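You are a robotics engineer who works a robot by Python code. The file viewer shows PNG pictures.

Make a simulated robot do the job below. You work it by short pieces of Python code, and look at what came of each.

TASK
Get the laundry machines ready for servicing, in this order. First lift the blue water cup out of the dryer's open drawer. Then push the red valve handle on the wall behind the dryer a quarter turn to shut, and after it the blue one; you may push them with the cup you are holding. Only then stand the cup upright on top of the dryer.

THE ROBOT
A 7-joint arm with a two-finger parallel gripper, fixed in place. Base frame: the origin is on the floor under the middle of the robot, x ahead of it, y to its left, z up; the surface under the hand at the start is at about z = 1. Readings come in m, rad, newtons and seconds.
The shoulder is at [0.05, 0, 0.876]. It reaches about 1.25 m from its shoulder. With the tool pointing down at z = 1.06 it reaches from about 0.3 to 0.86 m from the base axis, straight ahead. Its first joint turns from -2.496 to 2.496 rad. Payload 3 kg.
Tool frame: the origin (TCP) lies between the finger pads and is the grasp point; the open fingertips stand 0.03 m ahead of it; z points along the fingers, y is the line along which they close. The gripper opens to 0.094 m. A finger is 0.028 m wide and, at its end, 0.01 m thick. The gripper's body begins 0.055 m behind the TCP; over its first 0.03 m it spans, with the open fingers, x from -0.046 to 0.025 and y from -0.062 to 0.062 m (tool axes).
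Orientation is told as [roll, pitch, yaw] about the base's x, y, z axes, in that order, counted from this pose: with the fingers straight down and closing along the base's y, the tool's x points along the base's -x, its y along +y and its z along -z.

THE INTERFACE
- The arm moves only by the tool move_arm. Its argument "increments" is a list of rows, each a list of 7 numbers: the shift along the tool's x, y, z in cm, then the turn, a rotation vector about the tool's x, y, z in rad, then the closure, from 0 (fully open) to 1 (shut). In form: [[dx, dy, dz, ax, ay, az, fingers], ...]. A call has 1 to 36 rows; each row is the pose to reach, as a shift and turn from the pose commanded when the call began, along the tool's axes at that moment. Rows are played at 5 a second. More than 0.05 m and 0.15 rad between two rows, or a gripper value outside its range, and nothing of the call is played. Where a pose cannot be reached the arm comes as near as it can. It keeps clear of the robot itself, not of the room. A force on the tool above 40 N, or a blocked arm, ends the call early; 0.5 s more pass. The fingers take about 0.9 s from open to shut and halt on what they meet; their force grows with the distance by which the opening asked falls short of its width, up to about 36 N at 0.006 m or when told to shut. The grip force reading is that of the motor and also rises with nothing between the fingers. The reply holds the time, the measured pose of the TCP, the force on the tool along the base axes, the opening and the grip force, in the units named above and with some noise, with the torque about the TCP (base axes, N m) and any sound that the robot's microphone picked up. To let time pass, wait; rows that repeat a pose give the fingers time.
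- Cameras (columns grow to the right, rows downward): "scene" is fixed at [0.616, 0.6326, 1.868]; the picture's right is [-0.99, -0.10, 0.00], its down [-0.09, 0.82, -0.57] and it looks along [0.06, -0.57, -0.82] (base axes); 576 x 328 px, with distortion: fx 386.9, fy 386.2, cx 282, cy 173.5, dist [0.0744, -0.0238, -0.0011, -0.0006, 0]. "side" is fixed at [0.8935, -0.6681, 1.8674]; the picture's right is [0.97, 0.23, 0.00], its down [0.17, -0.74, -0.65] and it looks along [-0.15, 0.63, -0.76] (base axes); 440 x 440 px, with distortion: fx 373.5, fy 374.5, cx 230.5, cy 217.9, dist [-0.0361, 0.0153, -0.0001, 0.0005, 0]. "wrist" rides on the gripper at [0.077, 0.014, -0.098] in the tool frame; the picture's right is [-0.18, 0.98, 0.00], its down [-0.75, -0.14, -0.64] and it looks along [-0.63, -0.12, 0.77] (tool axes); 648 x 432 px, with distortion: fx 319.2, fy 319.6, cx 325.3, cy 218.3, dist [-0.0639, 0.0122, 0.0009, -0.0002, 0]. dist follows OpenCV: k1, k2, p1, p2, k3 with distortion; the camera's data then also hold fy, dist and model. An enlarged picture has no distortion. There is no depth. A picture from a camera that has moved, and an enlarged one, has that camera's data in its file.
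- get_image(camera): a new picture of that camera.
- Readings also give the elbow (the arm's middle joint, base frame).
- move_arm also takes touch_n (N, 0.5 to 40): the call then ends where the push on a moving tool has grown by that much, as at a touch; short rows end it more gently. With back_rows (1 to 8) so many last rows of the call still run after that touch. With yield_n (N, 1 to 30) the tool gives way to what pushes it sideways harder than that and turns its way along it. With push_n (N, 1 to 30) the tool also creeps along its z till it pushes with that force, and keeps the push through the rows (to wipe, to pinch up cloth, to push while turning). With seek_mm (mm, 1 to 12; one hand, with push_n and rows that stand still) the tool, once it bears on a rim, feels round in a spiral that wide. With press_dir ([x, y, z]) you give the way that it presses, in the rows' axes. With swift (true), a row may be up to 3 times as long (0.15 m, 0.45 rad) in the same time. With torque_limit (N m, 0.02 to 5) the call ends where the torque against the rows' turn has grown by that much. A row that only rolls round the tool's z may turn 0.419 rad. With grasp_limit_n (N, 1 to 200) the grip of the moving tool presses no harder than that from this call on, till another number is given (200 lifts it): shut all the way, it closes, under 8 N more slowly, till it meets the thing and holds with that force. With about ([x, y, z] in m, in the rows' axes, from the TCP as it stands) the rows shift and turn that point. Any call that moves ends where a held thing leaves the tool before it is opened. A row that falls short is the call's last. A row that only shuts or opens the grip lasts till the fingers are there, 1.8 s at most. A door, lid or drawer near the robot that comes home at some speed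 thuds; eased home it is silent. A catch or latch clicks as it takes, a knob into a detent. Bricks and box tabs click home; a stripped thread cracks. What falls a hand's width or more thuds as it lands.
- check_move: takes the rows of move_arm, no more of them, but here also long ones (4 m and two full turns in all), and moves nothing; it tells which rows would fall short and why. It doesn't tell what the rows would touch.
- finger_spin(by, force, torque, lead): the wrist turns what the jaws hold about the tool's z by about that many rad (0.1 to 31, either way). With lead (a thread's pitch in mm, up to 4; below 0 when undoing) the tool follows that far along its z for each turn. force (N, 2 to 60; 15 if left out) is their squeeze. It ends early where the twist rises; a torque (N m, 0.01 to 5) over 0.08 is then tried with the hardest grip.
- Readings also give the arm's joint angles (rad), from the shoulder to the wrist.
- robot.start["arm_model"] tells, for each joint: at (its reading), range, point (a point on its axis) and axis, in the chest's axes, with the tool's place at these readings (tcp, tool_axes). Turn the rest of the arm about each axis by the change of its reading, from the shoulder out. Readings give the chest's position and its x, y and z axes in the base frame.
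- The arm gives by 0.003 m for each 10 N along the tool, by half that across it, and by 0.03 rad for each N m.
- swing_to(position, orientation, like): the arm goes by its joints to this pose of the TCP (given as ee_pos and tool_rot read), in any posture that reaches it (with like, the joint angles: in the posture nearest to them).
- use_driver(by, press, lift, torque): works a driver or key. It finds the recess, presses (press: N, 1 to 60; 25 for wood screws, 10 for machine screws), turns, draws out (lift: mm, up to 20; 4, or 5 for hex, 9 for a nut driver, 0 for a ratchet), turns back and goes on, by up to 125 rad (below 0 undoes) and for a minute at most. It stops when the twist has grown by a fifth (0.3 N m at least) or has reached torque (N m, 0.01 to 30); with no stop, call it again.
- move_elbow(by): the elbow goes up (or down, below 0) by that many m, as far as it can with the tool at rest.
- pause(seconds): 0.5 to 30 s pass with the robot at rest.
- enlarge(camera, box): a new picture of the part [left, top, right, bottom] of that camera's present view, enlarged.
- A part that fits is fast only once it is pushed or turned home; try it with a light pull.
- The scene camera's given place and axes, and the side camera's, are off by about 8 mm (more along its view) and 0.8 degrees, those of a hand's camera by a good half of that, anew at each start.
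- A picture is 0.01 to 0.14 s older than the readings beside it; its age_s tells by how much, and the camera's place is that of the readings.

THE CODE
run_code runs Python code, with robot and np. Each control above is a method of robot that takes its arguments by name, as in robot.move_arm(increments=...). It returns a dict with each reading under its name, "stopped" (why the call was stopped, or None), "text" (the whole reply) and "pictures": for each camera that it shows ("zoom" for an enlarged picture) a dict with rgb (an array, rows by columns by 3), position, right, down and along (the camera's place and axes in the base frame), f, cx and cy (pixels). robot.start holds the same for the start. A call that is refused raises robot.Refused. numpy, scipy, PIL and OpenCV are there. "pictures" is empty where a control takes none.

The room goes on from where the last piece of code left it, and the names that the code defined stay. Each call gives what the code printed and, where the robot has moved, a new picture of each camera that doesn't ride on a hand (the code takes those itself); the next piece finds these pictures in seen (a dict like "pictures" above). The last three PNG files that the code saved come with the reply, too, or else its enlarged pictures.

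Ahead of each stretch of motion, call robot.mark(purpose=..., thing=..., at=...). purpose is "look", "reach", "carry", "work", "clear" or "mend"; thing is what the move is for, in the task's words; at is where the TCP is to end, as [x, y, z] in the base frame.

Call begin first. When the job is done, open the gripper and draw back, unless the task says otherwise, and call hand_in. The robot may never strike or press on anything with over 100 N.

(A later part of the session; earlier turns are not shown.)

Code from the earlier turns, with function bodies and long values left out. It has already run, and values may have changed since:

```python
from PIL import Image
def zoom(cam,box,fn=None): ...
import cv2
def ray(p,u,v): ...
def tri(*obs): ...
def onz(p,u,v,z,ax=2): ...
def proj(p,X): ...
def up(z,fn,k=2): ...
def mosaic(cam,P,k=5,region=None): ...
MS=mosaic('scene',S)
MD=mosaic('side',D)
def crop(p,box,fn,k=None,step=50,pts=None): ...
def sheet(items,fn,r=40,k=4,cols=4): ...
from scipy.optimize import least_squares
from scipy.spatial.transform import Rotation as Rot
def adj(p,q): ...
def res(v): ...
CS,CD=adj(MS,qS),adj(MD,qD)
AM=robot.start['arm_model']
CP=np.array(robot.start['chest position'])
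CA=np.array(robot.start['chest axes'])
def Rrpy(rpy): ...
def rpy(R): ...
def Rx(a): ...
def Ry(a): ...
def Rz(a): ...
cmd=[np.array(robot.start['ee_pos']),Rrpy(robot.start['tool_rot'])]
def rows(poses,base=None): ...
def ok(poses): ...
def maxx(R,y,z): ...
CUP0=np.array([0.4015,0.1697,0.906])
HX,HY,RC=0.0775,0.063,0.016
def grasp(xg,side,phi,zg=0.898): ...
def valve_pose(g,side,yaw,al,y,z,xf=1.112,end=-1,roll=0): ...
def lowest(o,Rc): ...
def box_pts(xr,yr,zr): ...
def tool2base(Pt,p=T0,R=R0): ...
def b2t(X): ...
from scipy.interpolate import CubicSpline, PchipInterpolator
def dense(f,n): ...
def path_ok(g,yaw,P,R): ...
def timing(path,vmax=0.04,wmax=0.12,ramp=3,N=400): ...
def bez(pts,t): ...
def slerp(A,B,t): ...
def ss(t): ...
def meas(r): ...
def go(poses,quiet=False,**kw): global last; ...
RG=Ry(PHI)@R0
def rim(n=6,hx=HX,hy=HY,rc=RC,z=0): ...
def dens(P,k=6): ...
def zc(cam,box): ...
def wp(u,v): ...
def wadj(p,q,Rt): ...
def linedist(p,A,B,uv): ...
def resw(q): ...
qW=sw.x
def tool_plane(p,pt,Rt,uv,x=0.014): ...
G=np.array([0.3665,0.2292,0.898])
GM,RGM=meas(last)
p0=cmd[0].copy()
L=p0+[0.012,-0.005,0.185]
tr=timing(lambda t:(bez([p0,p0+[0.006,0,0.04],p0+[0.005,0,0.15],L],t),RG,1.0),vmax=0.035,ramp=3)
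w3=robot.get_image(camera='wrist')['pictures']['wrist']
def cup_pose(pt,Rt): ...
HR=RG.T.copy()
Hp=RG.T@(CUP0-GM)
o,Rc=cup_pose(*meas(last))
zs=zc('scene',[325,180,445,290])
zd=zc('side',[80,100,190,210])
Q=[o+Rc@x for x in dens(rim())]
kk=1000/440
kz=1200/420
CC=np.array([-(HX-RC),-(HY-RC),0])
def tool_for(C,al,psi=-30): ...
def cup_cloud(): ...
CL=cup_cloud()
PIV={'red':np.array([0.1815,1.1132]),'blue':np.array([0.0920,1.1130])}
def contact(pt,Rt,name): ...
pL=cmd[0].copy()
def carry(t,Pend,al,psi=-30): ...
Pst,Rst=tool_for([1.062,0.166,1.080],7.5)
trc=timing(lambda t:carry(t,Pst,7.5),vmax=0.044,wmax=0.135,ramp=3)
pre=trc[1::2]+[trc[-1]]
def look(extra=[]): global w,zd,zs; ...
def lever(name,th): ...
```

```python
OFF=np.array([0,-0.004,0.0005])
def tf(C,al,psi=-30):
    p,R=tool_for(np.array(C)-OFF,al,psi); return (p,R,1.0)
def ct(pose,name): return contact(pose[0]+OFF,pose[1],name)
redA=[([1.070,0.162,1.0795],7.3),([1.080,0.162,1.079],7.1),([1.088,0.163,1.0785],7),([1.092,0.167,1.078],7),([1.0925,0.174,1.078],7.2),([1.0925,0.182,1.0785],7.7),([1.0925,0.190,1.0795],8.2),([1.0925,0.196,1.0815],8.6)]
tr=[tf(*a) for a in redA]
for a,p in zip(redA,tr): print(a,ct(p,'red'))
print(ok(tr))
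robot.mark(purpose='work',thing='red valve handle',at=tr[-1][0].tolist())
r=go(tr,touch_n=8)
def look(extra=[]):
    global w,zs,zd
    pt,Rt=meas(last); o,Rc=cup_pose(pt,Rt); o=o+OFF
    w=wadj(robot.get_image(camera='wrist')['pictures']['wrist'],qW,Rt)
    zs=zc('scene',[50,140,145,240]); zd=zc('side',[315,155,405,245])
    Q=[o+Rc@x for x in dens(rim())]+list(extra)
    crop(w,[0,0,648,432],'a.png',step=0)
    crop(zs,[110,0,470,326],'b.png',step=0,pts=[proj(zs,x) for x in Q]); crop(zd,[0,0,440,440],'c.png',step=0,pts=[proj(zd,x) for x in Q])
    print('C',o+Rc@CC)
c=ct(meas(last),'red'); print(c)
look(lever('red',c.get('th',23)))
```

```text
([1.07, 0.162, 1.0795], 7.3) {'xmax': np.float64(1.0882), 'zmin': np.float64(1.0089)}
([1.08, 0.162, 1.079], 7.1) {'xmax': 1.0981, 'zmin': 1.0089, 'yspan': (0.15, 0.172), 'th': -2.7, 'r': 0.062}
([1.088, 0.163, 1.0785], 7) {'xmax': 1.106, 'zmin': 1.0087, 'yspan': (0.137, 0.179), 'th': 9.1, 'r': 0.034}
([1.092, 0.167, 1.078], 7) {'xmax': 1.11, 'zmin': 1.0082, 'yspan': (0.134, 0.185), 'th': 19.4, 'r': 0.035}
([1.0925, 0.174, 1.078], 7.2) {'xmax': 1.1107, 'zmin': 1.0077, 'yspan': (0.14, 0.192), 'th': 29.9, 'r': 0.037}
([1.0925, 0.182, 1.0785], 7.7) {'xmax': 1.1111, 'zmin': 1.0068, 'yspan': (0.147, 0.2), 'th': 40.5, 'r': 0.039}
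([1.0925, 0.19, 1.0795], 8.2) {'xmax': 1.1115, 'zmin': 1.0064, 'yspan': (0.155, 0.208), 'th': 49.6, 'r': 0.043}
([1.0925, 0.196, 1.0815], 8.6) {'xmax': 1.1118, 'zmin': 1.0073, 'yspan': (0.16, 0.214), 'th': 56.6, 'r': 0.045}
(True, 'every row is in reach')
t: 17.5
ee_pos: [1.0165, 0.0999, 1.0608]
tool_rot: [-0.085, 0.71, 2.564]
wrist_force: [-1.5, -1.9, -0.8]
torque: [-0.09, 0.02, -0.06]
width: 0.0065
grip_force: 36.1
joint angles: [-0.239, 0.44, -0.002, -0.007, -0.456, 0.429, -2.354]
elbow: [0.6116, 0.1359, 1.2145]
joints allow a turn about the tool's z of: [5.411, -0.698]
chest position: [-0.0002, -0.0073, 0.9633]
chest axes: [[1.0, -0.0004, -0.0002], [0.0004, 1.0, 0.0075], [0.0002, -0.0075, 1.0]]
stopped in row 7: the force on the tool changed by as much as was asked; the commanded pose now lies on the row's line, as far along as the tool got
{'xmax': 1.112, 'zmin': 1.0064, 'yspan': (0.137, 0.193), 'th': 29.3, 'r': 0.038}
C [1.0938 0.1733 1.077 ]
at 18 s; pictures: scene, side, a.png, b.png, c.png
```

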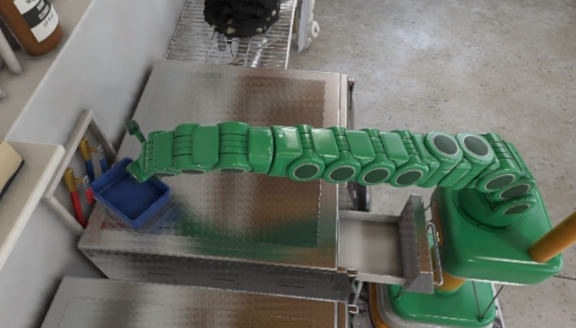

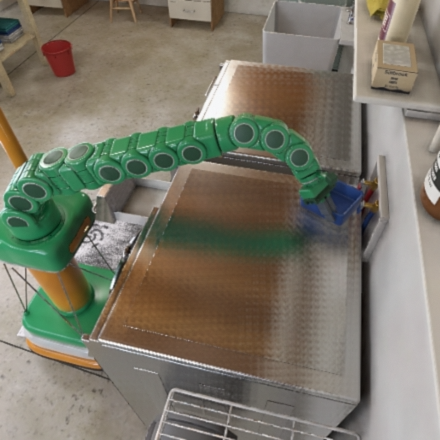

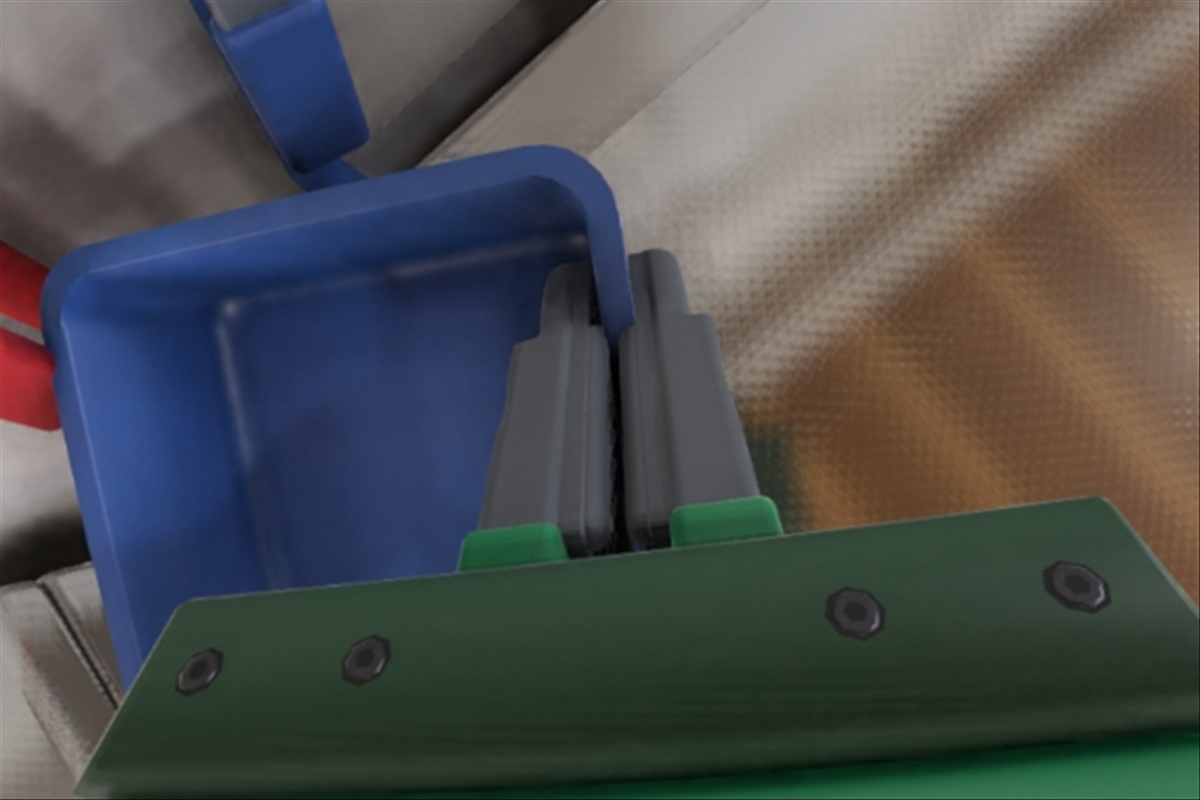

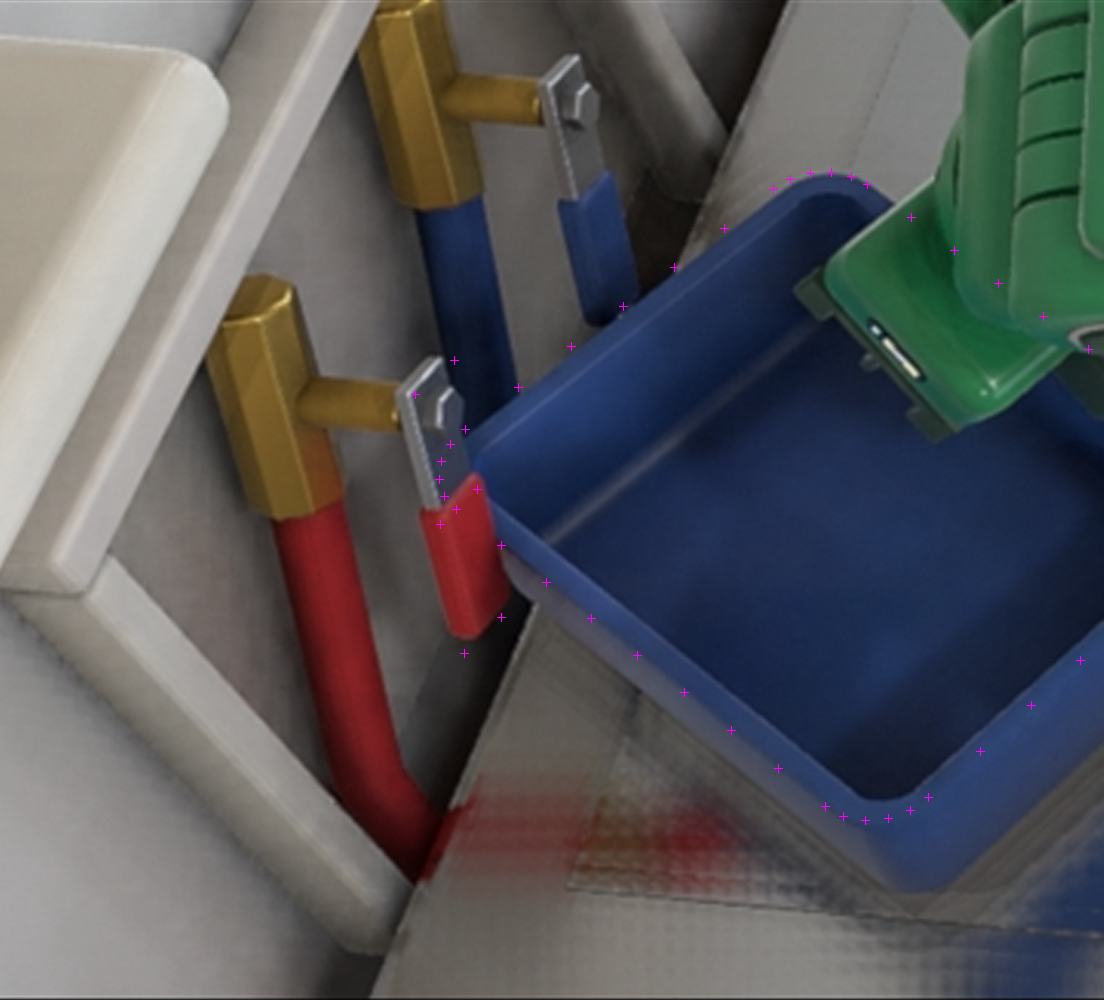

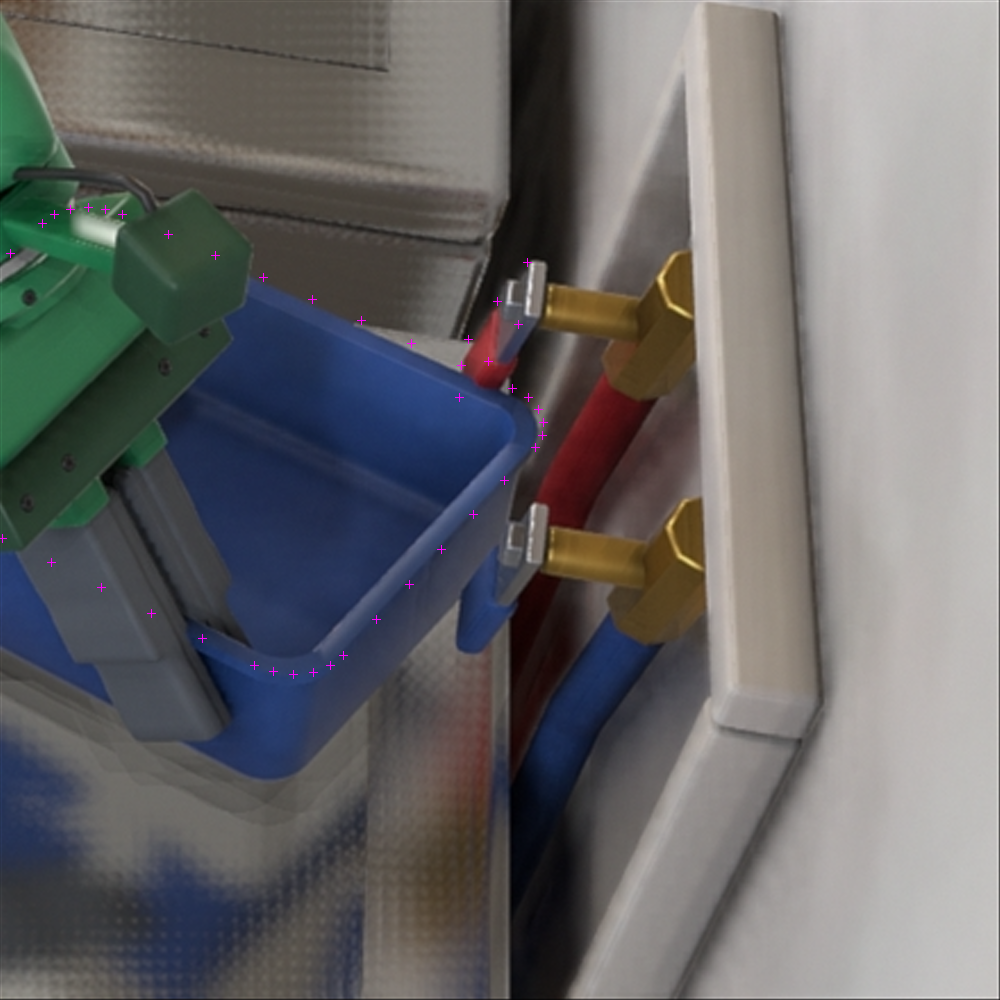

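```python
def asmos(cam,box):
    z=robot.enlarge(camera=cam,box=box)['pictures']['zoom']; M_=MS if cam=='scene' else MD
    s=M_['f']/z['f']; M=np.array([[s,0,M_['cx']-s*z['cx']],[0,s,M_['cy']-s*z['cy']]])
    o=dict(CS if cam=='scene' else CD); o['rgb']=cv2.warpAffine(z['rgb'],M,M_['rgb'].shape[1::-1],flags=cv2.INTER_CUBIC); return o
N=asmos('scene',[55,150,135,212]); N2=asmos('side',[335,165,405,235])
def trip(A,B,box,fn,k=4):
    x0,y0,x1,y1=box
    a=A['rgb'][y0:y1,x0:x1]; b=B['rgb'][y0:y1,x0:x1]
    ga=cv2.cvtColor(a,cv2.COLOR_RGB2GRAY); gb=cv2.cvtColor(b,cv2.COLOR_RGB2GRAY)
    im=np.hstack([a,b,np.dstack([ga,gb,gb])])
    Image.fromarray(cv2.resize(im,None,fx=k,fy=k,interpolation=cv2.INTER_CUBIC)).save(fn)
trip(MS,N,[410,865,510,1030],'a.png',5); trip(MD,N2,[1770,880,1850,975],'b.png',6)
def redmask(im): 
    im=im.astype(float); return im[...,0]/(im.sum(2)+1)
for y in(965,980,995,1005):
    out=[]
    for A in(MS,N):
        v=redmask(A['rgb'][y-1:y+2,435:475]).mean(0); i=np.argmax(v>0.48); out.append(435+i-1+(0.48-v[i-1])/(v[i]-v[i-1]))
    print(y,np.round(out,2))
```

```text
965 [444.25 443.86]
980 [448.23 447.94]
995 [452.22 452.09]
1005 [454.76 454.78]
at 18 s; pictures: a.png, b.png
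```

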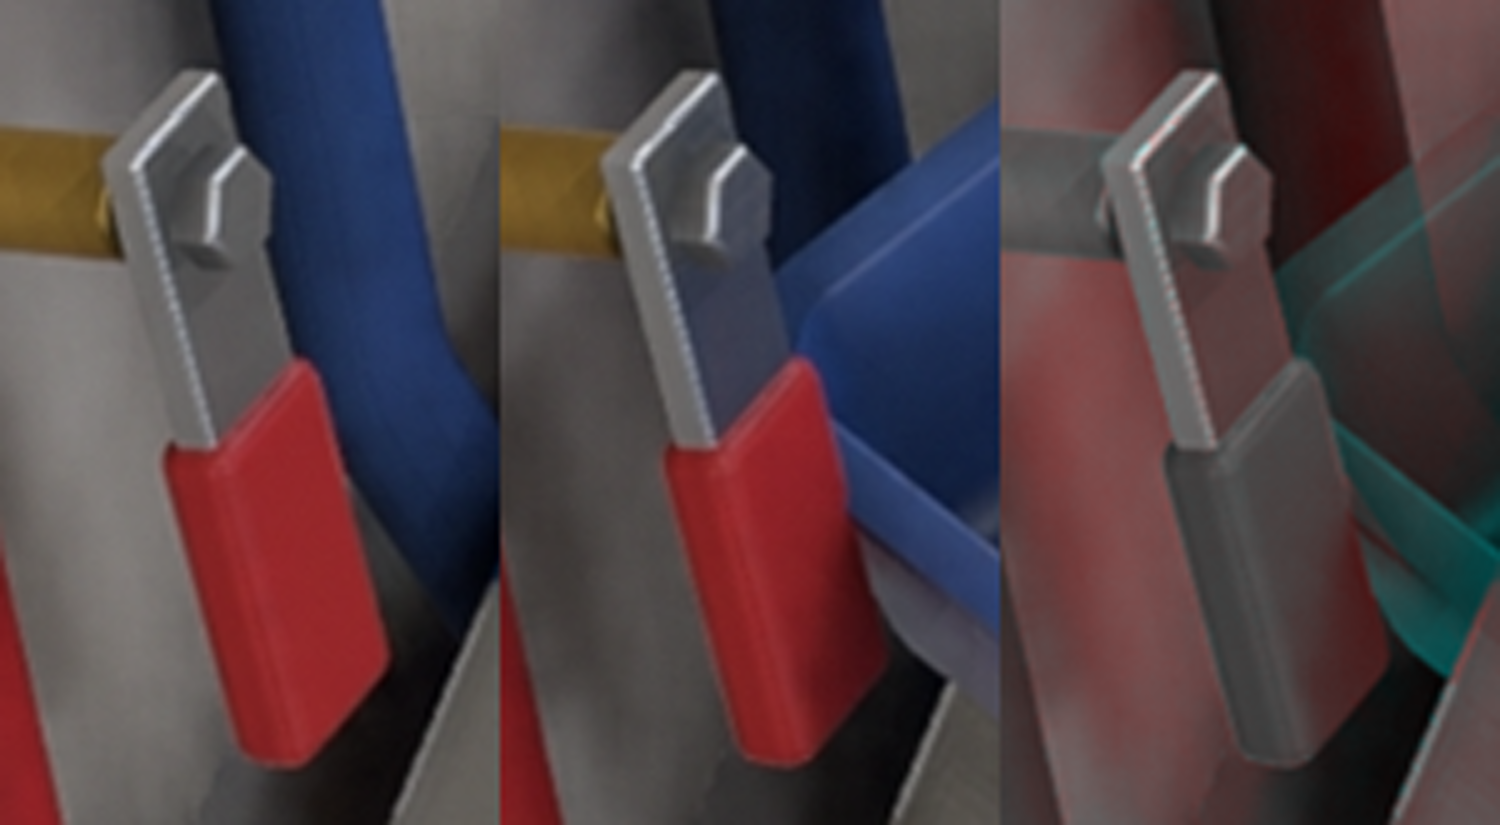

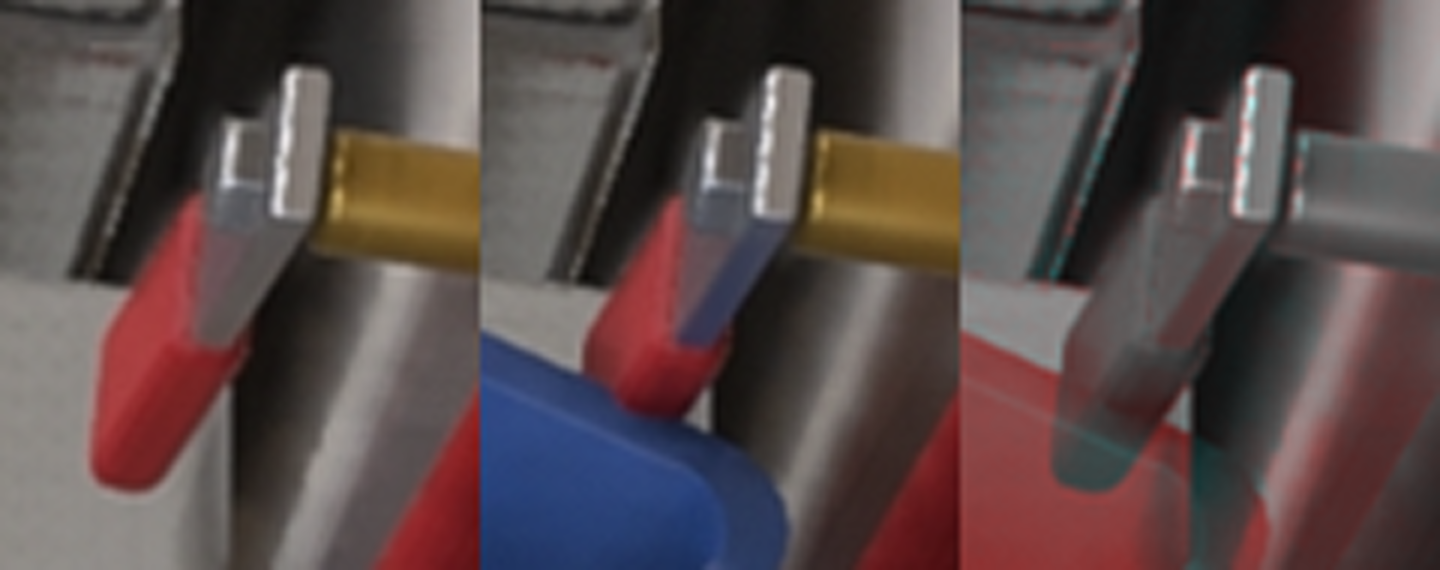

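```python
data=[([0.31451,0.03438,-0.00209,0.34243,-0.00209,0.55536,-0.31329],[0.4961,-0.155,1.2487],[0.002,0.001,-0.001],[0.2423,-0.0588,1.5344]),
([-0.297,0.112,-0.227,0.457,0.597,0.534,0.145],[0.3653,0.2299,1.0099],[0.001,0.602,-0.004],[0.3209,0.2034,1.4054]),
([-0.347,0.173,-0.194,0.49,0.604,0.433,0.084],[0.3692,0.2291,0.9003],[0.002,0.604,0.0],[0.3757,0.2164,1.3341]),
([-0.22,0.093,-0.229,0.41,0.574,0.611,0.187],[0.3793,0.2256,1.0838],[0.002,0.604,0.0],[0.3038,0.1826,1.4412]),
([-0.26,0.365,0.017,0.112,-0.513,0.353,-2.246],[0.9817,0.0901,1.0636],[-0.087,0.713,2.568],[0.5769,0.1267,1.2712]),
([-0.239,0.44,-0.002,-0.007,-0.456,0.429,-2.354],[1.0165,0.0999,1.0608],[-0.085,0.71,2.564],[0.6116,0.1359,1.2145])]
def rv(a,t): return Rot.from_rotvec(np.array(a,float)*t).as_matrix()
def fk(q,L,full=False):
    h0,s2,l23,s3,l34,s4,l46,s6,l6t=L[:9]
    R=rv([1,0,0],0.0075)@rv([0,0,-1],q[0]); p=np.array([0.0496+L[9],0.0+L[10],0.877]); P=[]
    seq=[(h0,[0,1,0],q[1]),(s2,[0,1,0],q[1]),(s2,[0,1,0],q[1]),(l23,[1,0,0],q[2]),(s3,[1,0,0],q[2]),(l34,[0,1,0],q[3])]+[(s4,[0,1,0],q[3])]*3+[(l46/2,[0,0,1],q[4]),(l46/2,[0,1,0],q[5]),(s6,[0,1,0],q[5]),(s6,[0,1,0],q[5]),(l6t,[0,0,1],q[6])]
    for l,a,t in seq:
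        p=p+R[:,2]*l; P.append(p); R=R@rv(a,t)
    return (p,R,np.array(P)) if full else (p,R)
AP=np.array(AM['point'])@CA+CP
def rk(L):
    r=[]
    for q,p,e,el in data:
        a,R,P=fk(q,L,True); r+=list((a-p)/0.001)
    a,R,P=fk(data[0][0],L,True)
    r+=list((P[0:3].mean(0)-AP[1])/0.002)+list((P[3:5].mean(0)-AP[2])/0.002)+list((P[5:9].mean(0)-AP[3])/0.002)+list((P[10:13].mean(0)-AP[5])/0.002)
    return np.r_[r,(L-L0)/0.03]
L0=np.array([0.17,0.07,0.07,0.07,0.12,0.07,0.13,0.06,0.17,0,0])
sk=least_squares(rk,L0); LK=sk.x; print(LK,np.round(sk.fun,1))
for q,p,e,el in data: print(np.round(Rot.from_matrix(fk(q,LK)[1].T@Rrpy(e)).as_rotvec(),3))
```

```text
[ 0.2022  0.0114  0.1646  0.0449  0.0802  0.0861  0.1053  0.1107  0.1863  0.0201 -0.0004] [ 20.7   5.6  -3.4   1.7   0.3   1.4  -1.2   1.3   6.7   1.8   0.   -4.3   2.4  -8.1   3.2  -3.7  -9.    0.8   6.3   0.3 -17.4   7.7  -1.   -0.1
 -33.8  11.7 -24.2 -23.3   8.5  32.8   1.1  -2.    3.2  -0.8  -1.3   0.5  -0.8   1.7   0.5   0.7  -0. ]
[-0.001  0.002  0.   ]
[-0.005  0.001  0.001]
[0.002 0.004 0.003]
[-0.001 -0.008 -0.001]
[ 0.004  0.001 -0.   ]
[-0.001 -0.003 -0.   ]
at 18 s; pictures: none, as the robot has not moved
```

```python
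def rk(L):
    r=[]
    for q,p,e,el in data:
        a,R,P=fk(q,L,True); r+=list((a-p)/0.001)+list((P[8]-el)/0.001)
    a,R,P=fk(data[0][0],L,True)
    r+=list((P[2]-AP[1])/0.002)+list((P[4]-AP[2])/0.002)+list((P[12]-AP[5])/0.002)
    return np.r_[r,(L-L0)/0.03]
sk=least_squares(rk,L0); LK=sk.x; print(LK,np.round(sk.fun,1))
```

```text
[ 0.0812  0.0843  0.0798  0.0818  0.0829  0.0813  0.1496  0.0815  0.196   0.0024 -0.0016] [-1.3  6.1 -0.9  0.4 -8.5  0.4 -0.4  4.6  0.3 -0.2 -5.8 -0.3  0.9  6.5  1.   1.7 -3.2  1.8 -2.   3.1 -0.6  2.7 -3.7 -0.8  1.2  5.2 -1.3 -1.  -4.6
  2.  -0.1  6.4 -0.6 -3.  -2.9 -0.7  1.3 -1.7  0.6  1.2 -2.3 -0.5 -0.1 -2.4 -0.7 -3.   0.5  0.3  0.4 -1.2  0.4  0.7  0.7  0.9  0.1 -0.1]
at 18 s; pictures: none, as the robot has not moved
```

```python
def fk(q,L,full=False):
    h0,s2,l23,s3,l34,s4,l46,s6,l6t=L[:9]
    R=rv([1,0,0],0.0075)@rv([0,0,-1],q[0]); p=np.array([0.0496+L[9],0.0+L[10],0.877]); P=[]
    seq=[(h0,[0,1,0],q[1]),(s2,[0,1,0],q[1]),(s2,[0,1,0],q[1]),(l23,[1,0,0],q[2]),(s3,[1,0,0],q[2]),(l34,[0,1,0],q[3])]+[(s4,[0,1,0],q[3])]*3+[(l46/2,[0,0,1],q[4]),(l46/2,[0,1,0],q[5]),(s6,[0,1,0],q[5]),(s6,[0,1,0],q[5]),(l6t,[0,0,1],q[6])]
    for i,(l,a,t) in enumerate(seq):
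        p=p+R[:,2]*l
        if i==10: p=p+R[:,1]*L[11]+R[:,0]*L[12]
        if i==5: p=p+R[:,1]*L[13]
        P.append(p); R=R@rv(a,t)
    return (p,R,np.array(P)) if full else (p,R)
L0=np.r_[LK,0,0,0]
def rk(L):
    r=[]
    for q,p,e,el in data:
        a,R,P=fk(q,L,True); r+=list((a-p)/0.001)+list((P[8]-el)/0.003)
    return np.r_[r,(L-L0)/0.01]
sk=least_squares(rk,L0); LK=sk.x; print(LK,np.round(sk.fun,1))
RNG=np.array(AM['range'])
def ik_q4(pose,q4,q0=None):
    """with the elbow fixed at q4, how far forward (x) could the tool be, relative to the pose?"""
    q0=np.array(q0 if q0 is not None else data[-1][0])
    def f(v):
        q=np.r_[v[:3],q4,v[3:6]]; p,R=fk(q,LK)
        return np.r_[(p-pose[0]-[v[6],0,0])*100,Rot.from_matrix(R.T@pose[1]).as_rotvec()*30,v[2]*3]
    s=least_squares(f,np.r_[q0[:3],q0[4:],0]); return round(s.x[6],4),s.x[:6].round(2)
for q4 in(0.1,0.05,0,-0.05,-0.1,-0.15,-0.2): print(q4,ik_q4(meas(last),q4))
for psi in(-30,-40,-50):
    print(psi)
    for C in([1.091,0.245,1.095],[1.091,0.225,1.085],[1.091,0.205,1.078],[1.091,0.17,1.08],[1.091,0.15,1.07]):
        a=[ik_q4(tf(C,al,psi),-0.03)[0] for al in(4,16)]; al=4+12*(-a[0])/(a[1]-a[0])
        print('  ',C,round(al,1),ct(tf(C,al,psi),'red'))
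```

```text
[ 0.0868  0.0787  0.0803  0.0866  0.0846  0.081   0.1569  0.0761  0.195   0.004  -0.0022 -0.0082  0.0078  0.0032] [-1.4  0.8  0.6  0.8 -1.9  0.4  0.4 -0.1 -0.5 -0.3 -0.8 -0.3 -0.6  1.4  0.9  0.3 -0.   0.5  0.6 -1.1 -1.5  0.8 -0.  -0.5  1.2 -0.8  0.2 -0.2 -0.8
  0.4 -0.4  0.9  0.3 -1.  -0.2 -0.8  0.6 -0.6  0.1  0.5  0.2 -0.   0.7 -0.5 -0.1  0.2 -0.1 -0.8  0.8  0.3]
0.1 (np.float64(-0.0304), array([-0.25,  0.37, -0.  , -0.5 ,  0.36, -2.24]))
0.05 (np.float64(-0.0136), array([-0.24,  0.4 ,  0.  , -0.47,  0.39, -2.3 ]))
0 (np.float64(-0.0022), array([-0.24,  0.44,  0.  , -0.46,  0.43, -2.35]))
-0.05 (np.float64(0.0037), array([-0.24,  0.47,  0.  , -0.44,  0.46, -2.4 ]))
-0.1 (np.float64(0.0041), array([-0.24,  0.5 ,  0.  , -0.44,  0.49, -2.45]))
-0.15 (np.float64(-0.0011), array([-0.25,  0.52,  0.  , -0.44,  0.53, -2.49]))
-0.2 (np.float64(-0.0118), array([-0.25,  0.55,  0.  , -0.45,  0.56, -2.53]))
-30
   [1.091, 0.245, 1.095] 12.4 {'xmax': 1.1135, 'zmin': 1.0106, 'yspan': (0.205, 0.264), 'th': 82.4, 'r': 0.061}
   [1.091, 0.225, 1.085] 10.2 {'xmax': 1.1117, 'zmin': 1.0065, 'yspan': (0.189, 0.243), 'th': 71.7, 'r': 0.062}
   [1.091, 0.205, 1.078] 8.3 {'xmax': 1.1101, 'zmin': 1.0046, 'yspan': (0.172, 0.222), 'th': 58.6, 'r': 0.054}
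   [1.091, 0.17, 1.08] 6.4 {'xmax': 1.1085, 'zmin': 1.0119, 'yspan': (0.14, 0.187), 'th': 24.8, 'r': 0.034}
   [1.091, 0.15, 1.07] 4.6 {'xmax': 1.1073, 'zmin': 1.0069, 'yspan': (0.121, 0.167), 'th': -6.8, 'r': 0.049}
-40
   [1.091, 0.245, 1.095] 15.7 {'xmax': 1.1161, 'zmin': 1.0018, 'yspan': (0.212, 0.27), 'th': 82.8, 'r': 0.06}
   [1.091, 0.225, 1.085] 13.3 {'xmax': 1.1142, 'zmin': 0.9981, 'yspan': (0.195, 0.249), 'th': 72.1, 'r': 0.062}
   [1.091, 0.205, 1.078] 11.2 {'xmax': 1.1125, 'zmin': 0.9966, 'yspan': (0.177, 0.227), 'th': 59.7, 'r': 0.055}
   [1.091, 0.17, 1.08] 8.9 {'xmax': 1.1106, 'zmin': 1.0049, 'yspan': (0.145, 0.19), 'th': 27.9, 'r': 0.034}
   [1.091, 0.15, 1.07] 6.9 {'xmax': 1.1089, 'zmin': 1.0004, 'yspan': (0.127, 0.169), 'th': -4.4, 'r': 0.049}
-50
   [1.091, 0.245, 1.095] 20.8 {'xmax': 1.1199, 'zmin': 0.9904, 'yspan': (0.215, 0.283), 'th': 83.6, 'r': 0.061}
   [1.091, 0.225, 1.085] 18.3 {'xmax': 1.1181, 'zmin': 0.9864, 'yspan': (0.197, 0.261), 'th': 72.8, 'r': 0.061}
   [1.091, 0.205, 1.078] 16.0 {'xmax': 1.1163, 'zmin': 0.985, 'yspan': (0.179, 0.238), 'th': 61.5, 'r': 0.058}
   [1.091, 0.17, 1.08] 13.3 {'xmax': 1.1142, 'zmin': 0.9939, 'yspan': (0.146, 0.2), 'th': 32.9, 'r': 0.035}
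   [1.091, 0.15, 1.07] 11.2 {'xmax': 1.1124, 'zmin': 0.9894, 'yspan': (0.128, 0.178), 'th': 0.4, 'r': 0.048}
at 18 s; pictures: none, as the robot has not moved
```

```python
def ct2(pose,name,off=True):
    o,Rc=cup_pose(pose[0]+OFF,pose[1]); X=CL@Rc.T+o
    S_=X[(X[:,0]>1.0928)&(X[:,0]<1.0995)]
    s=f"xmax {X[:,0].max():.4f} zmin {X[:,2].min():.4f}"; th0=None
    if len(S_):
        d=S_[:,1:]-PIV[name]; rr=np.hypot(*d.T); m=rr<0.0606
        s+=f" y {S_[:,1].min():.3f}..{S_[:,1].max():.3f}"
        if m.any():
            th=np.arctan2(d[m,0],-d[m,1])-np.arcsin(np.clip(0.0085/rr[m],0,1)); i=th.argmin(); th0=np.degrees(th[i])
            s+=f" th {th0:.1f} r {rr[m][i]:.3f}"
    return s,th0
def almin(C,psi,q4=-0.01):
    a=[ik_q4(tf(C,al,psi),q4)[0] for al in(5,14)]; return 5+9*(-a[0])/(a[1]-a[0])
PSI=-35
redB=[[1.090,0.256,1.100],[1.090,0.246,1.097],[1.0905,0.236,1.092],[1.091,0.226,1.087],[1.091,0.216,1.083],[1.091,0.206,1.0795],[1.0915,0.196,1.0775],[1.0915,0.187,1.078],[1.0915,0.179,1.081],[1.0915,0.172,1.085],[1.0915,0.167,1.089],[1.0915,0.164,1.093]]
ALB=[]
for C in redB:
    al=almin(C,PSI); ALB.append(al); print(C,round(al,1),ct2(tf(C,al,PSI),'red')[0])
```

```text
[1.09, 0.256, 1.1] 15.2 xmax 1.1147 zmin 1.0080 y 0.220..0.278 th 43.8 r 0.060
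[1.09, 0.246, 1.097] 14.2 xmax 1.1139 zmin 1.0077 y 0.211..0.267 th 27.7 r 0.060
[1.0905, 0.236, 1.092] 13.2 xmax 1.1136 zmin 1.0054 y 0.202..0.257 th 16.8 r 0.059
[1.091, 0.226, 1.087] 12.2 xmax 1.1133 zmin 1.0030 y 0.193..0.247 th 7.2 r 0.061
[1.091, 0.216, 1.083] 11.1 xmax 1.1124 zmin 1.0018 y 0.184..0.236 th -1.1 r 0.057
[1.091, 0.206, 1.0795] 10.2 xmax 1.1116 zmin 1.0009 y 0.175..0.226 th -15.6 r 0.035
[1.0915, 0.196, 1.0775] 9.5 xmax 1.1116 zmin 1.0007 y 0.165..0.215 th -30.6 r 0.037
[1.0915, 0.187, 1.078] 8.9 xmax 1.1111 zmin 1.0028 y 0.157..0.206 th -42.0 r 0.040
[1.0915, 0.179, 1.081] 8.6 xmax 1.1109 zmin 1.0066 y 0.149..0.198 th -52.8 r 0.043
[1.0915, 0.172, 1.085] 8.5 xmax 1.1108 zmin 1.0109 y 0.143..0.191 th -62.4 r 0.045
[1.0915, 0.167, 1.089] 8.5 xmax 1.1108 zmin 1.0149 y 0.138..0.186 th -69.6 r 0.047
[1.0915, 0.164, 1.093] 8.6 xmax 1.1109 zmin 1.0186 y 0.134..0.183 th -75.5 r 0.047
at 18 s; pictures: none, as the robot has not moved
```

```python
PSI=-32
C0=np.array([1.0938,0.1733,1.077]); C1=np.array([1.090,0.252,1.098]); A1=almin(C1,PSI); print(A1,ct2(tf(C1,A1,PSI),'red')[0])
key=np.array([C0,[1.083,0.171,1.079],[1.066,0.178,1.083],[1.060,0.205,1.091],[1.062,0.238,1.098],[1.074,0.252,1.099],C1])
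sp=PchipInterpolator(np.r_[0,np.cumsum(np.linalg.norm(np.diff(key,axis=0),axis=1))],key); Ls=sp.x[-1]
def around(t): return tf(sp(t*Ls),7.3+(A1-7.3)*ss((t-0.15)/0.75),-30+(PSI+30)*ss(t))
tr=timing(around,vmax=0.016,wmax=0.05,ramp=2.5)
for p in tr: print(p[0],ct2(p,'red')[0])
print(ok(tr), np.abs(around(0)[0]-cmd[0]).max())
```

```text
13.826446280991735 xmax 1.1136 zmin 1.0098 y 0.215..0.272 th 33.3 r 0.060
[1.0129 0.0984 1.0615] xmax 1.1083 zmin 1.0070 y 0.143..0.189 th -55.8 r 0.051
[1.0032 0.0977 1.0634] xmax 1.0987 zmin 1.0089 y 0.158..0.181 th -45.0 r 0.038
[0.9901 0.1032 1.066 ] xmax 1.0859 zmin 1.0113
[0.9844 0.116  1.069 ] xmax 1.0811 zmin 1.0131
[0.9825 0.1303 1.0711] xmax 1.0801 zmin 1.0137
[0.9827 0.1448 1.0726] xmax 1.0815 zmin 1.0133
[0.9838 0.1593 1.0737] xmax 1.0835 zmin 1.0127
[0.9873 0.1733 1.0738] xmax 1.0878 zmin 1.0114
[0.9986 0.1812 1.0736] xmax 1.0996 zmin 1.0107 y 0.238..0.263
[1.0085 0.1812 1.073 ] xmax 1.1095 zmin 1.0101 y 0.221..0.269 th 47.3 r 0.060
[1.0126 0.1812 1.0726] xmax 1.1136 zmin 1.0098 y 0.215..0.272 th 33.3 r 0.060
(True, 'every row is in reach') 0.00017251499669579395
at 18 s; pictures: scene, side
```

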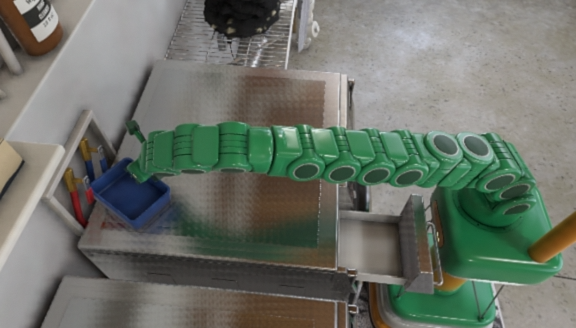

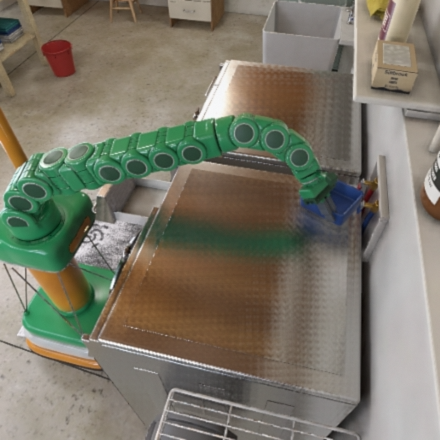

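```python
robot.mark(purpose='mend',thing='red valve handle',at=tr[-1][0].tolist())
r=go(tr)
print(ct2(meas(last),'red')[0], 'err',meas(last)[0]-cmd[0], Rot.from_matrix(meas(last)[1]@cmd[1].T).as_rotvec())
look()
```

```text
t: 20.1
ee_pos: [1.0104, 0.1815, 1.0737]
tool_rot: [-0.194, 0.807, 2.465]
wrist_force: [-0.4, -0.5, -1.6]
torque: [-0.08, -0.02, -0.02]
width: 0.0065
grip_force: 36.2
joint angles: [-0.265, 0.429, -0.054, 0.017, -0.569, 0.4, -2.121]
elbow: [0.5894, 0.1878, 1.2132]
joints allow a turn about the tool's z of: [5.236, -0.873]
chest position: [-0.0002, -0.0073, 0.9633]
chest axes: [[1.0, -0.0004, -0.0002], [0.0004, 1.0, 0.0074], [0.0002, -0.0074, 1.0]]
xmax 1.1110 zmin 1.0102 y 0.220..0.271 th 41.9 r 0.060 err [-0.0022  0.0003  0.0011] [ 0.0014 -0.0108  0.0086]
C [1.0869 0.2529 1.1001]
at 20 s; pictures: scene, side, a.png, b.png, c.png
```

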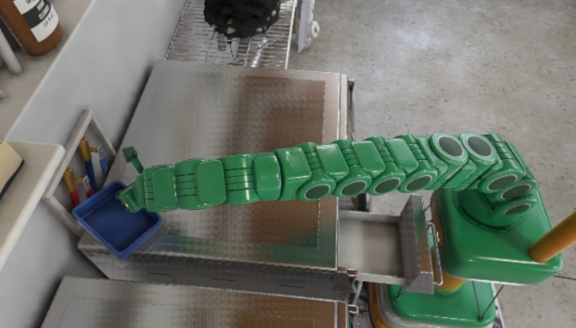

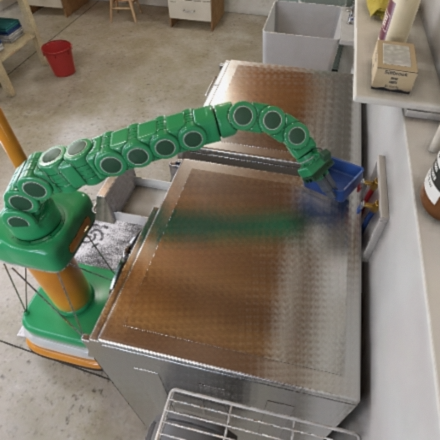

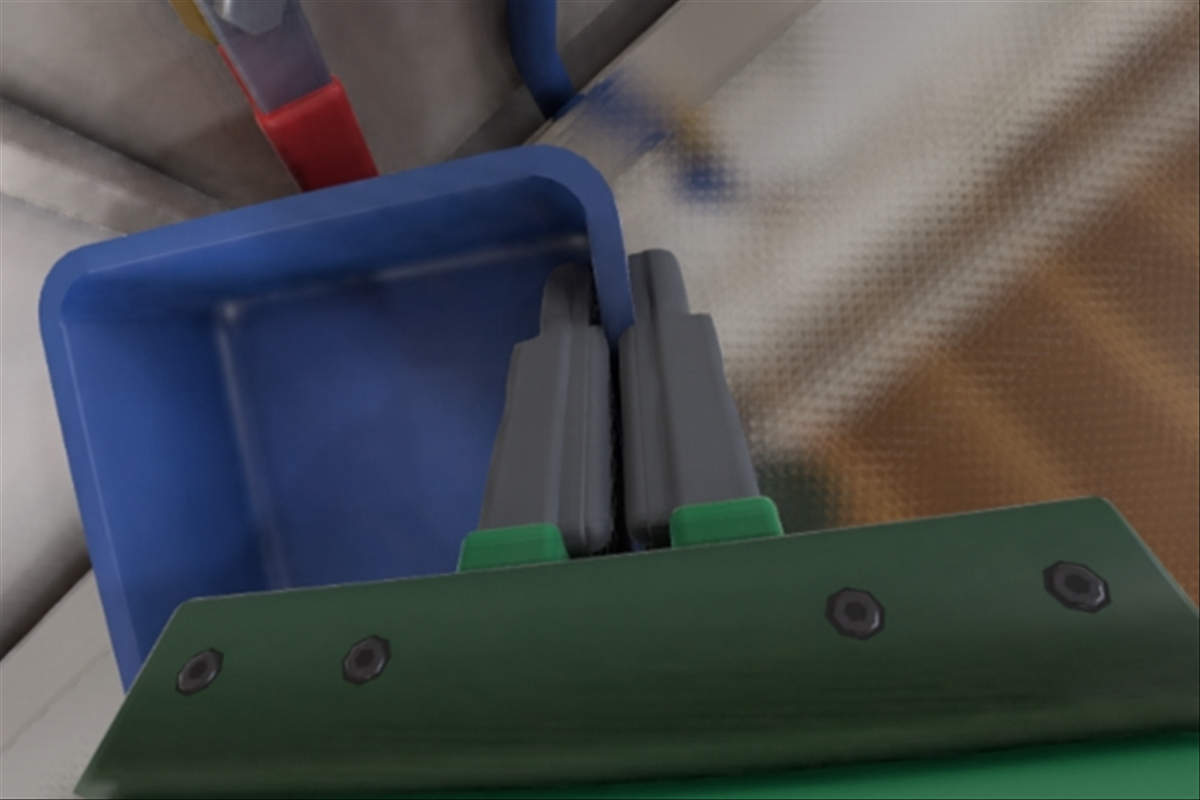

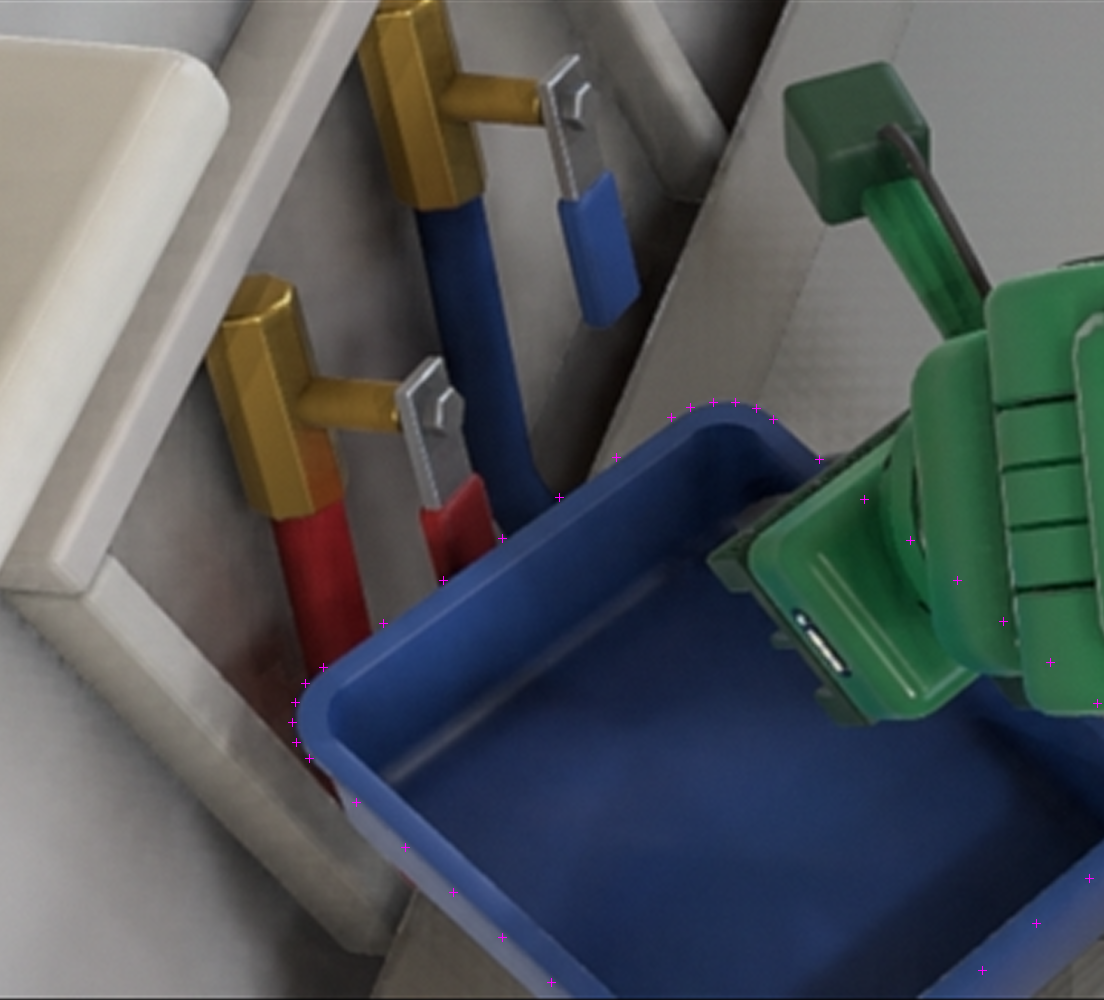

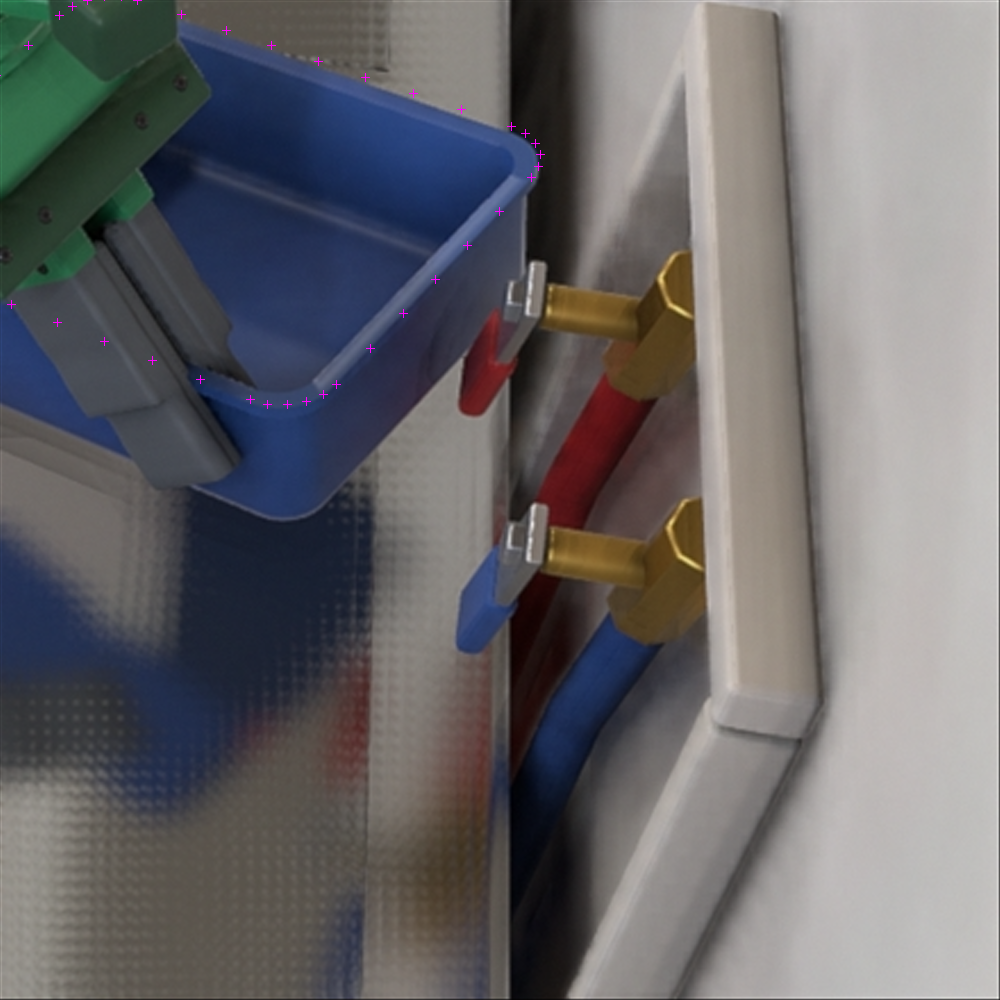

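```python
redB=[[1.0915,0.245,1.0965],[1.092,0.236,1.0925],[1.092,0.226,1.0875],[1.092,0.216,1.084],[1.092,0.206,1.081],[1.092,0.196,1.0795],[1.092,0.187,1.079],[1.092,0.180,1.081],[1.092,0.173,1.085],[1.092,0.168,1.089],[1.092,0.164,1.093],[1.092,0.161,1.097]]
ALB=[almin(C,PSI,-0.02) for C in redB]; trB=[tf(C,al,PSI) for C,al in zip(redB,ALB)]
for C,al,p in zip(redB,ALB,trB): print(C,round(al,1),ct2(p,'red')[0])
print(ok(trB))
assert ok(trB)[0]
robot.mark(purpose='work',thing='red valve handle',at=trB[-2][0].tolist())
r=go(trB[:4],touch_n=8)
s_,th=ct2(meas(last),'red'); print(s_)
look(lever('red',th if th is not None else 23))
```

```text
[1.0915, 0.245, 1.0965] 13.2 xmax 1.1146 zmin 1.0098 y 0.206..0.265 th 21.8 r 0.059
[1.092, 0.236, 1.0925] 12.4 xmax 1.1144 zmin 1.0081 y 0.197..0.256 th 12.2 r 0.059
[1.092, 0.226, 1.0875] 11.3 xmax 1.1135 zmin 1.0060 y 0.189..0.246 th 3.7 r 0.059
[1.092, 0.216, 1.084] 10.3 xmax 1.1127 zmin 1.0051 y 0.181..0.235 th -6.4 r 0.033
[1.092, 0.206, 1.081] 9.4 xmax 1.1120 zmin 1.0045 y 0.172..0.225 th -22.9 r 0.032
[1.092, 0.196, 1.0795] 8.7 xmax 1.1114 zmin 1.0051 y 0.163..0.214 th -36.6 r 0.037
[1.092, 0.187, 1.079] 8.1 xmax 1.1109 zmin 1.0062 y 0.154..0.205 th -46.3 r 0.041
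[1.092, 0.18, 1.081] 7.8 xmax 1.1106 zmin 1.0090 y 0.148..0.198 th -54.5 r 0.044
[1.092, 0.173, 1.085] 7.7 xmax 1.1106 zmin 1.0133 y 0.141..0.191 th -63.5 r 0.047
[1.092, 0.168, 1.089] 7.7 xmax 1.1106 zmin 1.0172 y 0.136..0.186 th -70.4 r 0.049
[1.092, 0.164, 1.093] 7.8 xmax 1.1107 zmin 1.0209 y 0.132..0.182 th -76.3 r 0.050
[1.092, 0.161, 1.097] 7.9 xmax 1.1108 zmin 1.0246 y 0.129..0.179 th -81.4 r 0.052
(True, 'every row is in reach')
t: 21.9
ee_pos: [1.0109, 0.1623, 1.0692]
tool_rot: [-0.153, 0.775, 2.507]
wrist_force: [-2.5, 1.5, -0.2]
torque: [0.02, 0.02, 0.21]
width: 0.0065
grip_force: 35.9
joint angles: [-0.246, 0.431, -0.049, 0.014, -0.525, 0.407, -2.19]
elbow: [0.5908, 0.1729, 1.216]
joints allow a turn about the tool's z of: [5.411, -0.698]
chest position: [-0.0002, -0.0072, 0.9633]
chest axes: [[1.0, -0.0004, -0.0002], [0.0004, 1.0, 0.0074], [0.0002, -0.0074, 1.0]]
stopped in row 4: the force on the tool changed by as much as was asked; the commanded pose now lies on the row's line, as far along as the tool got
xmax 1.1096 zmin 1.0087 y 0.203..0.252 th 18.1 r 0.059
C [1.0875 0.2347 1.092 ]
at 22 s; pictures: scene, side, a.png, b.png, c.png
```

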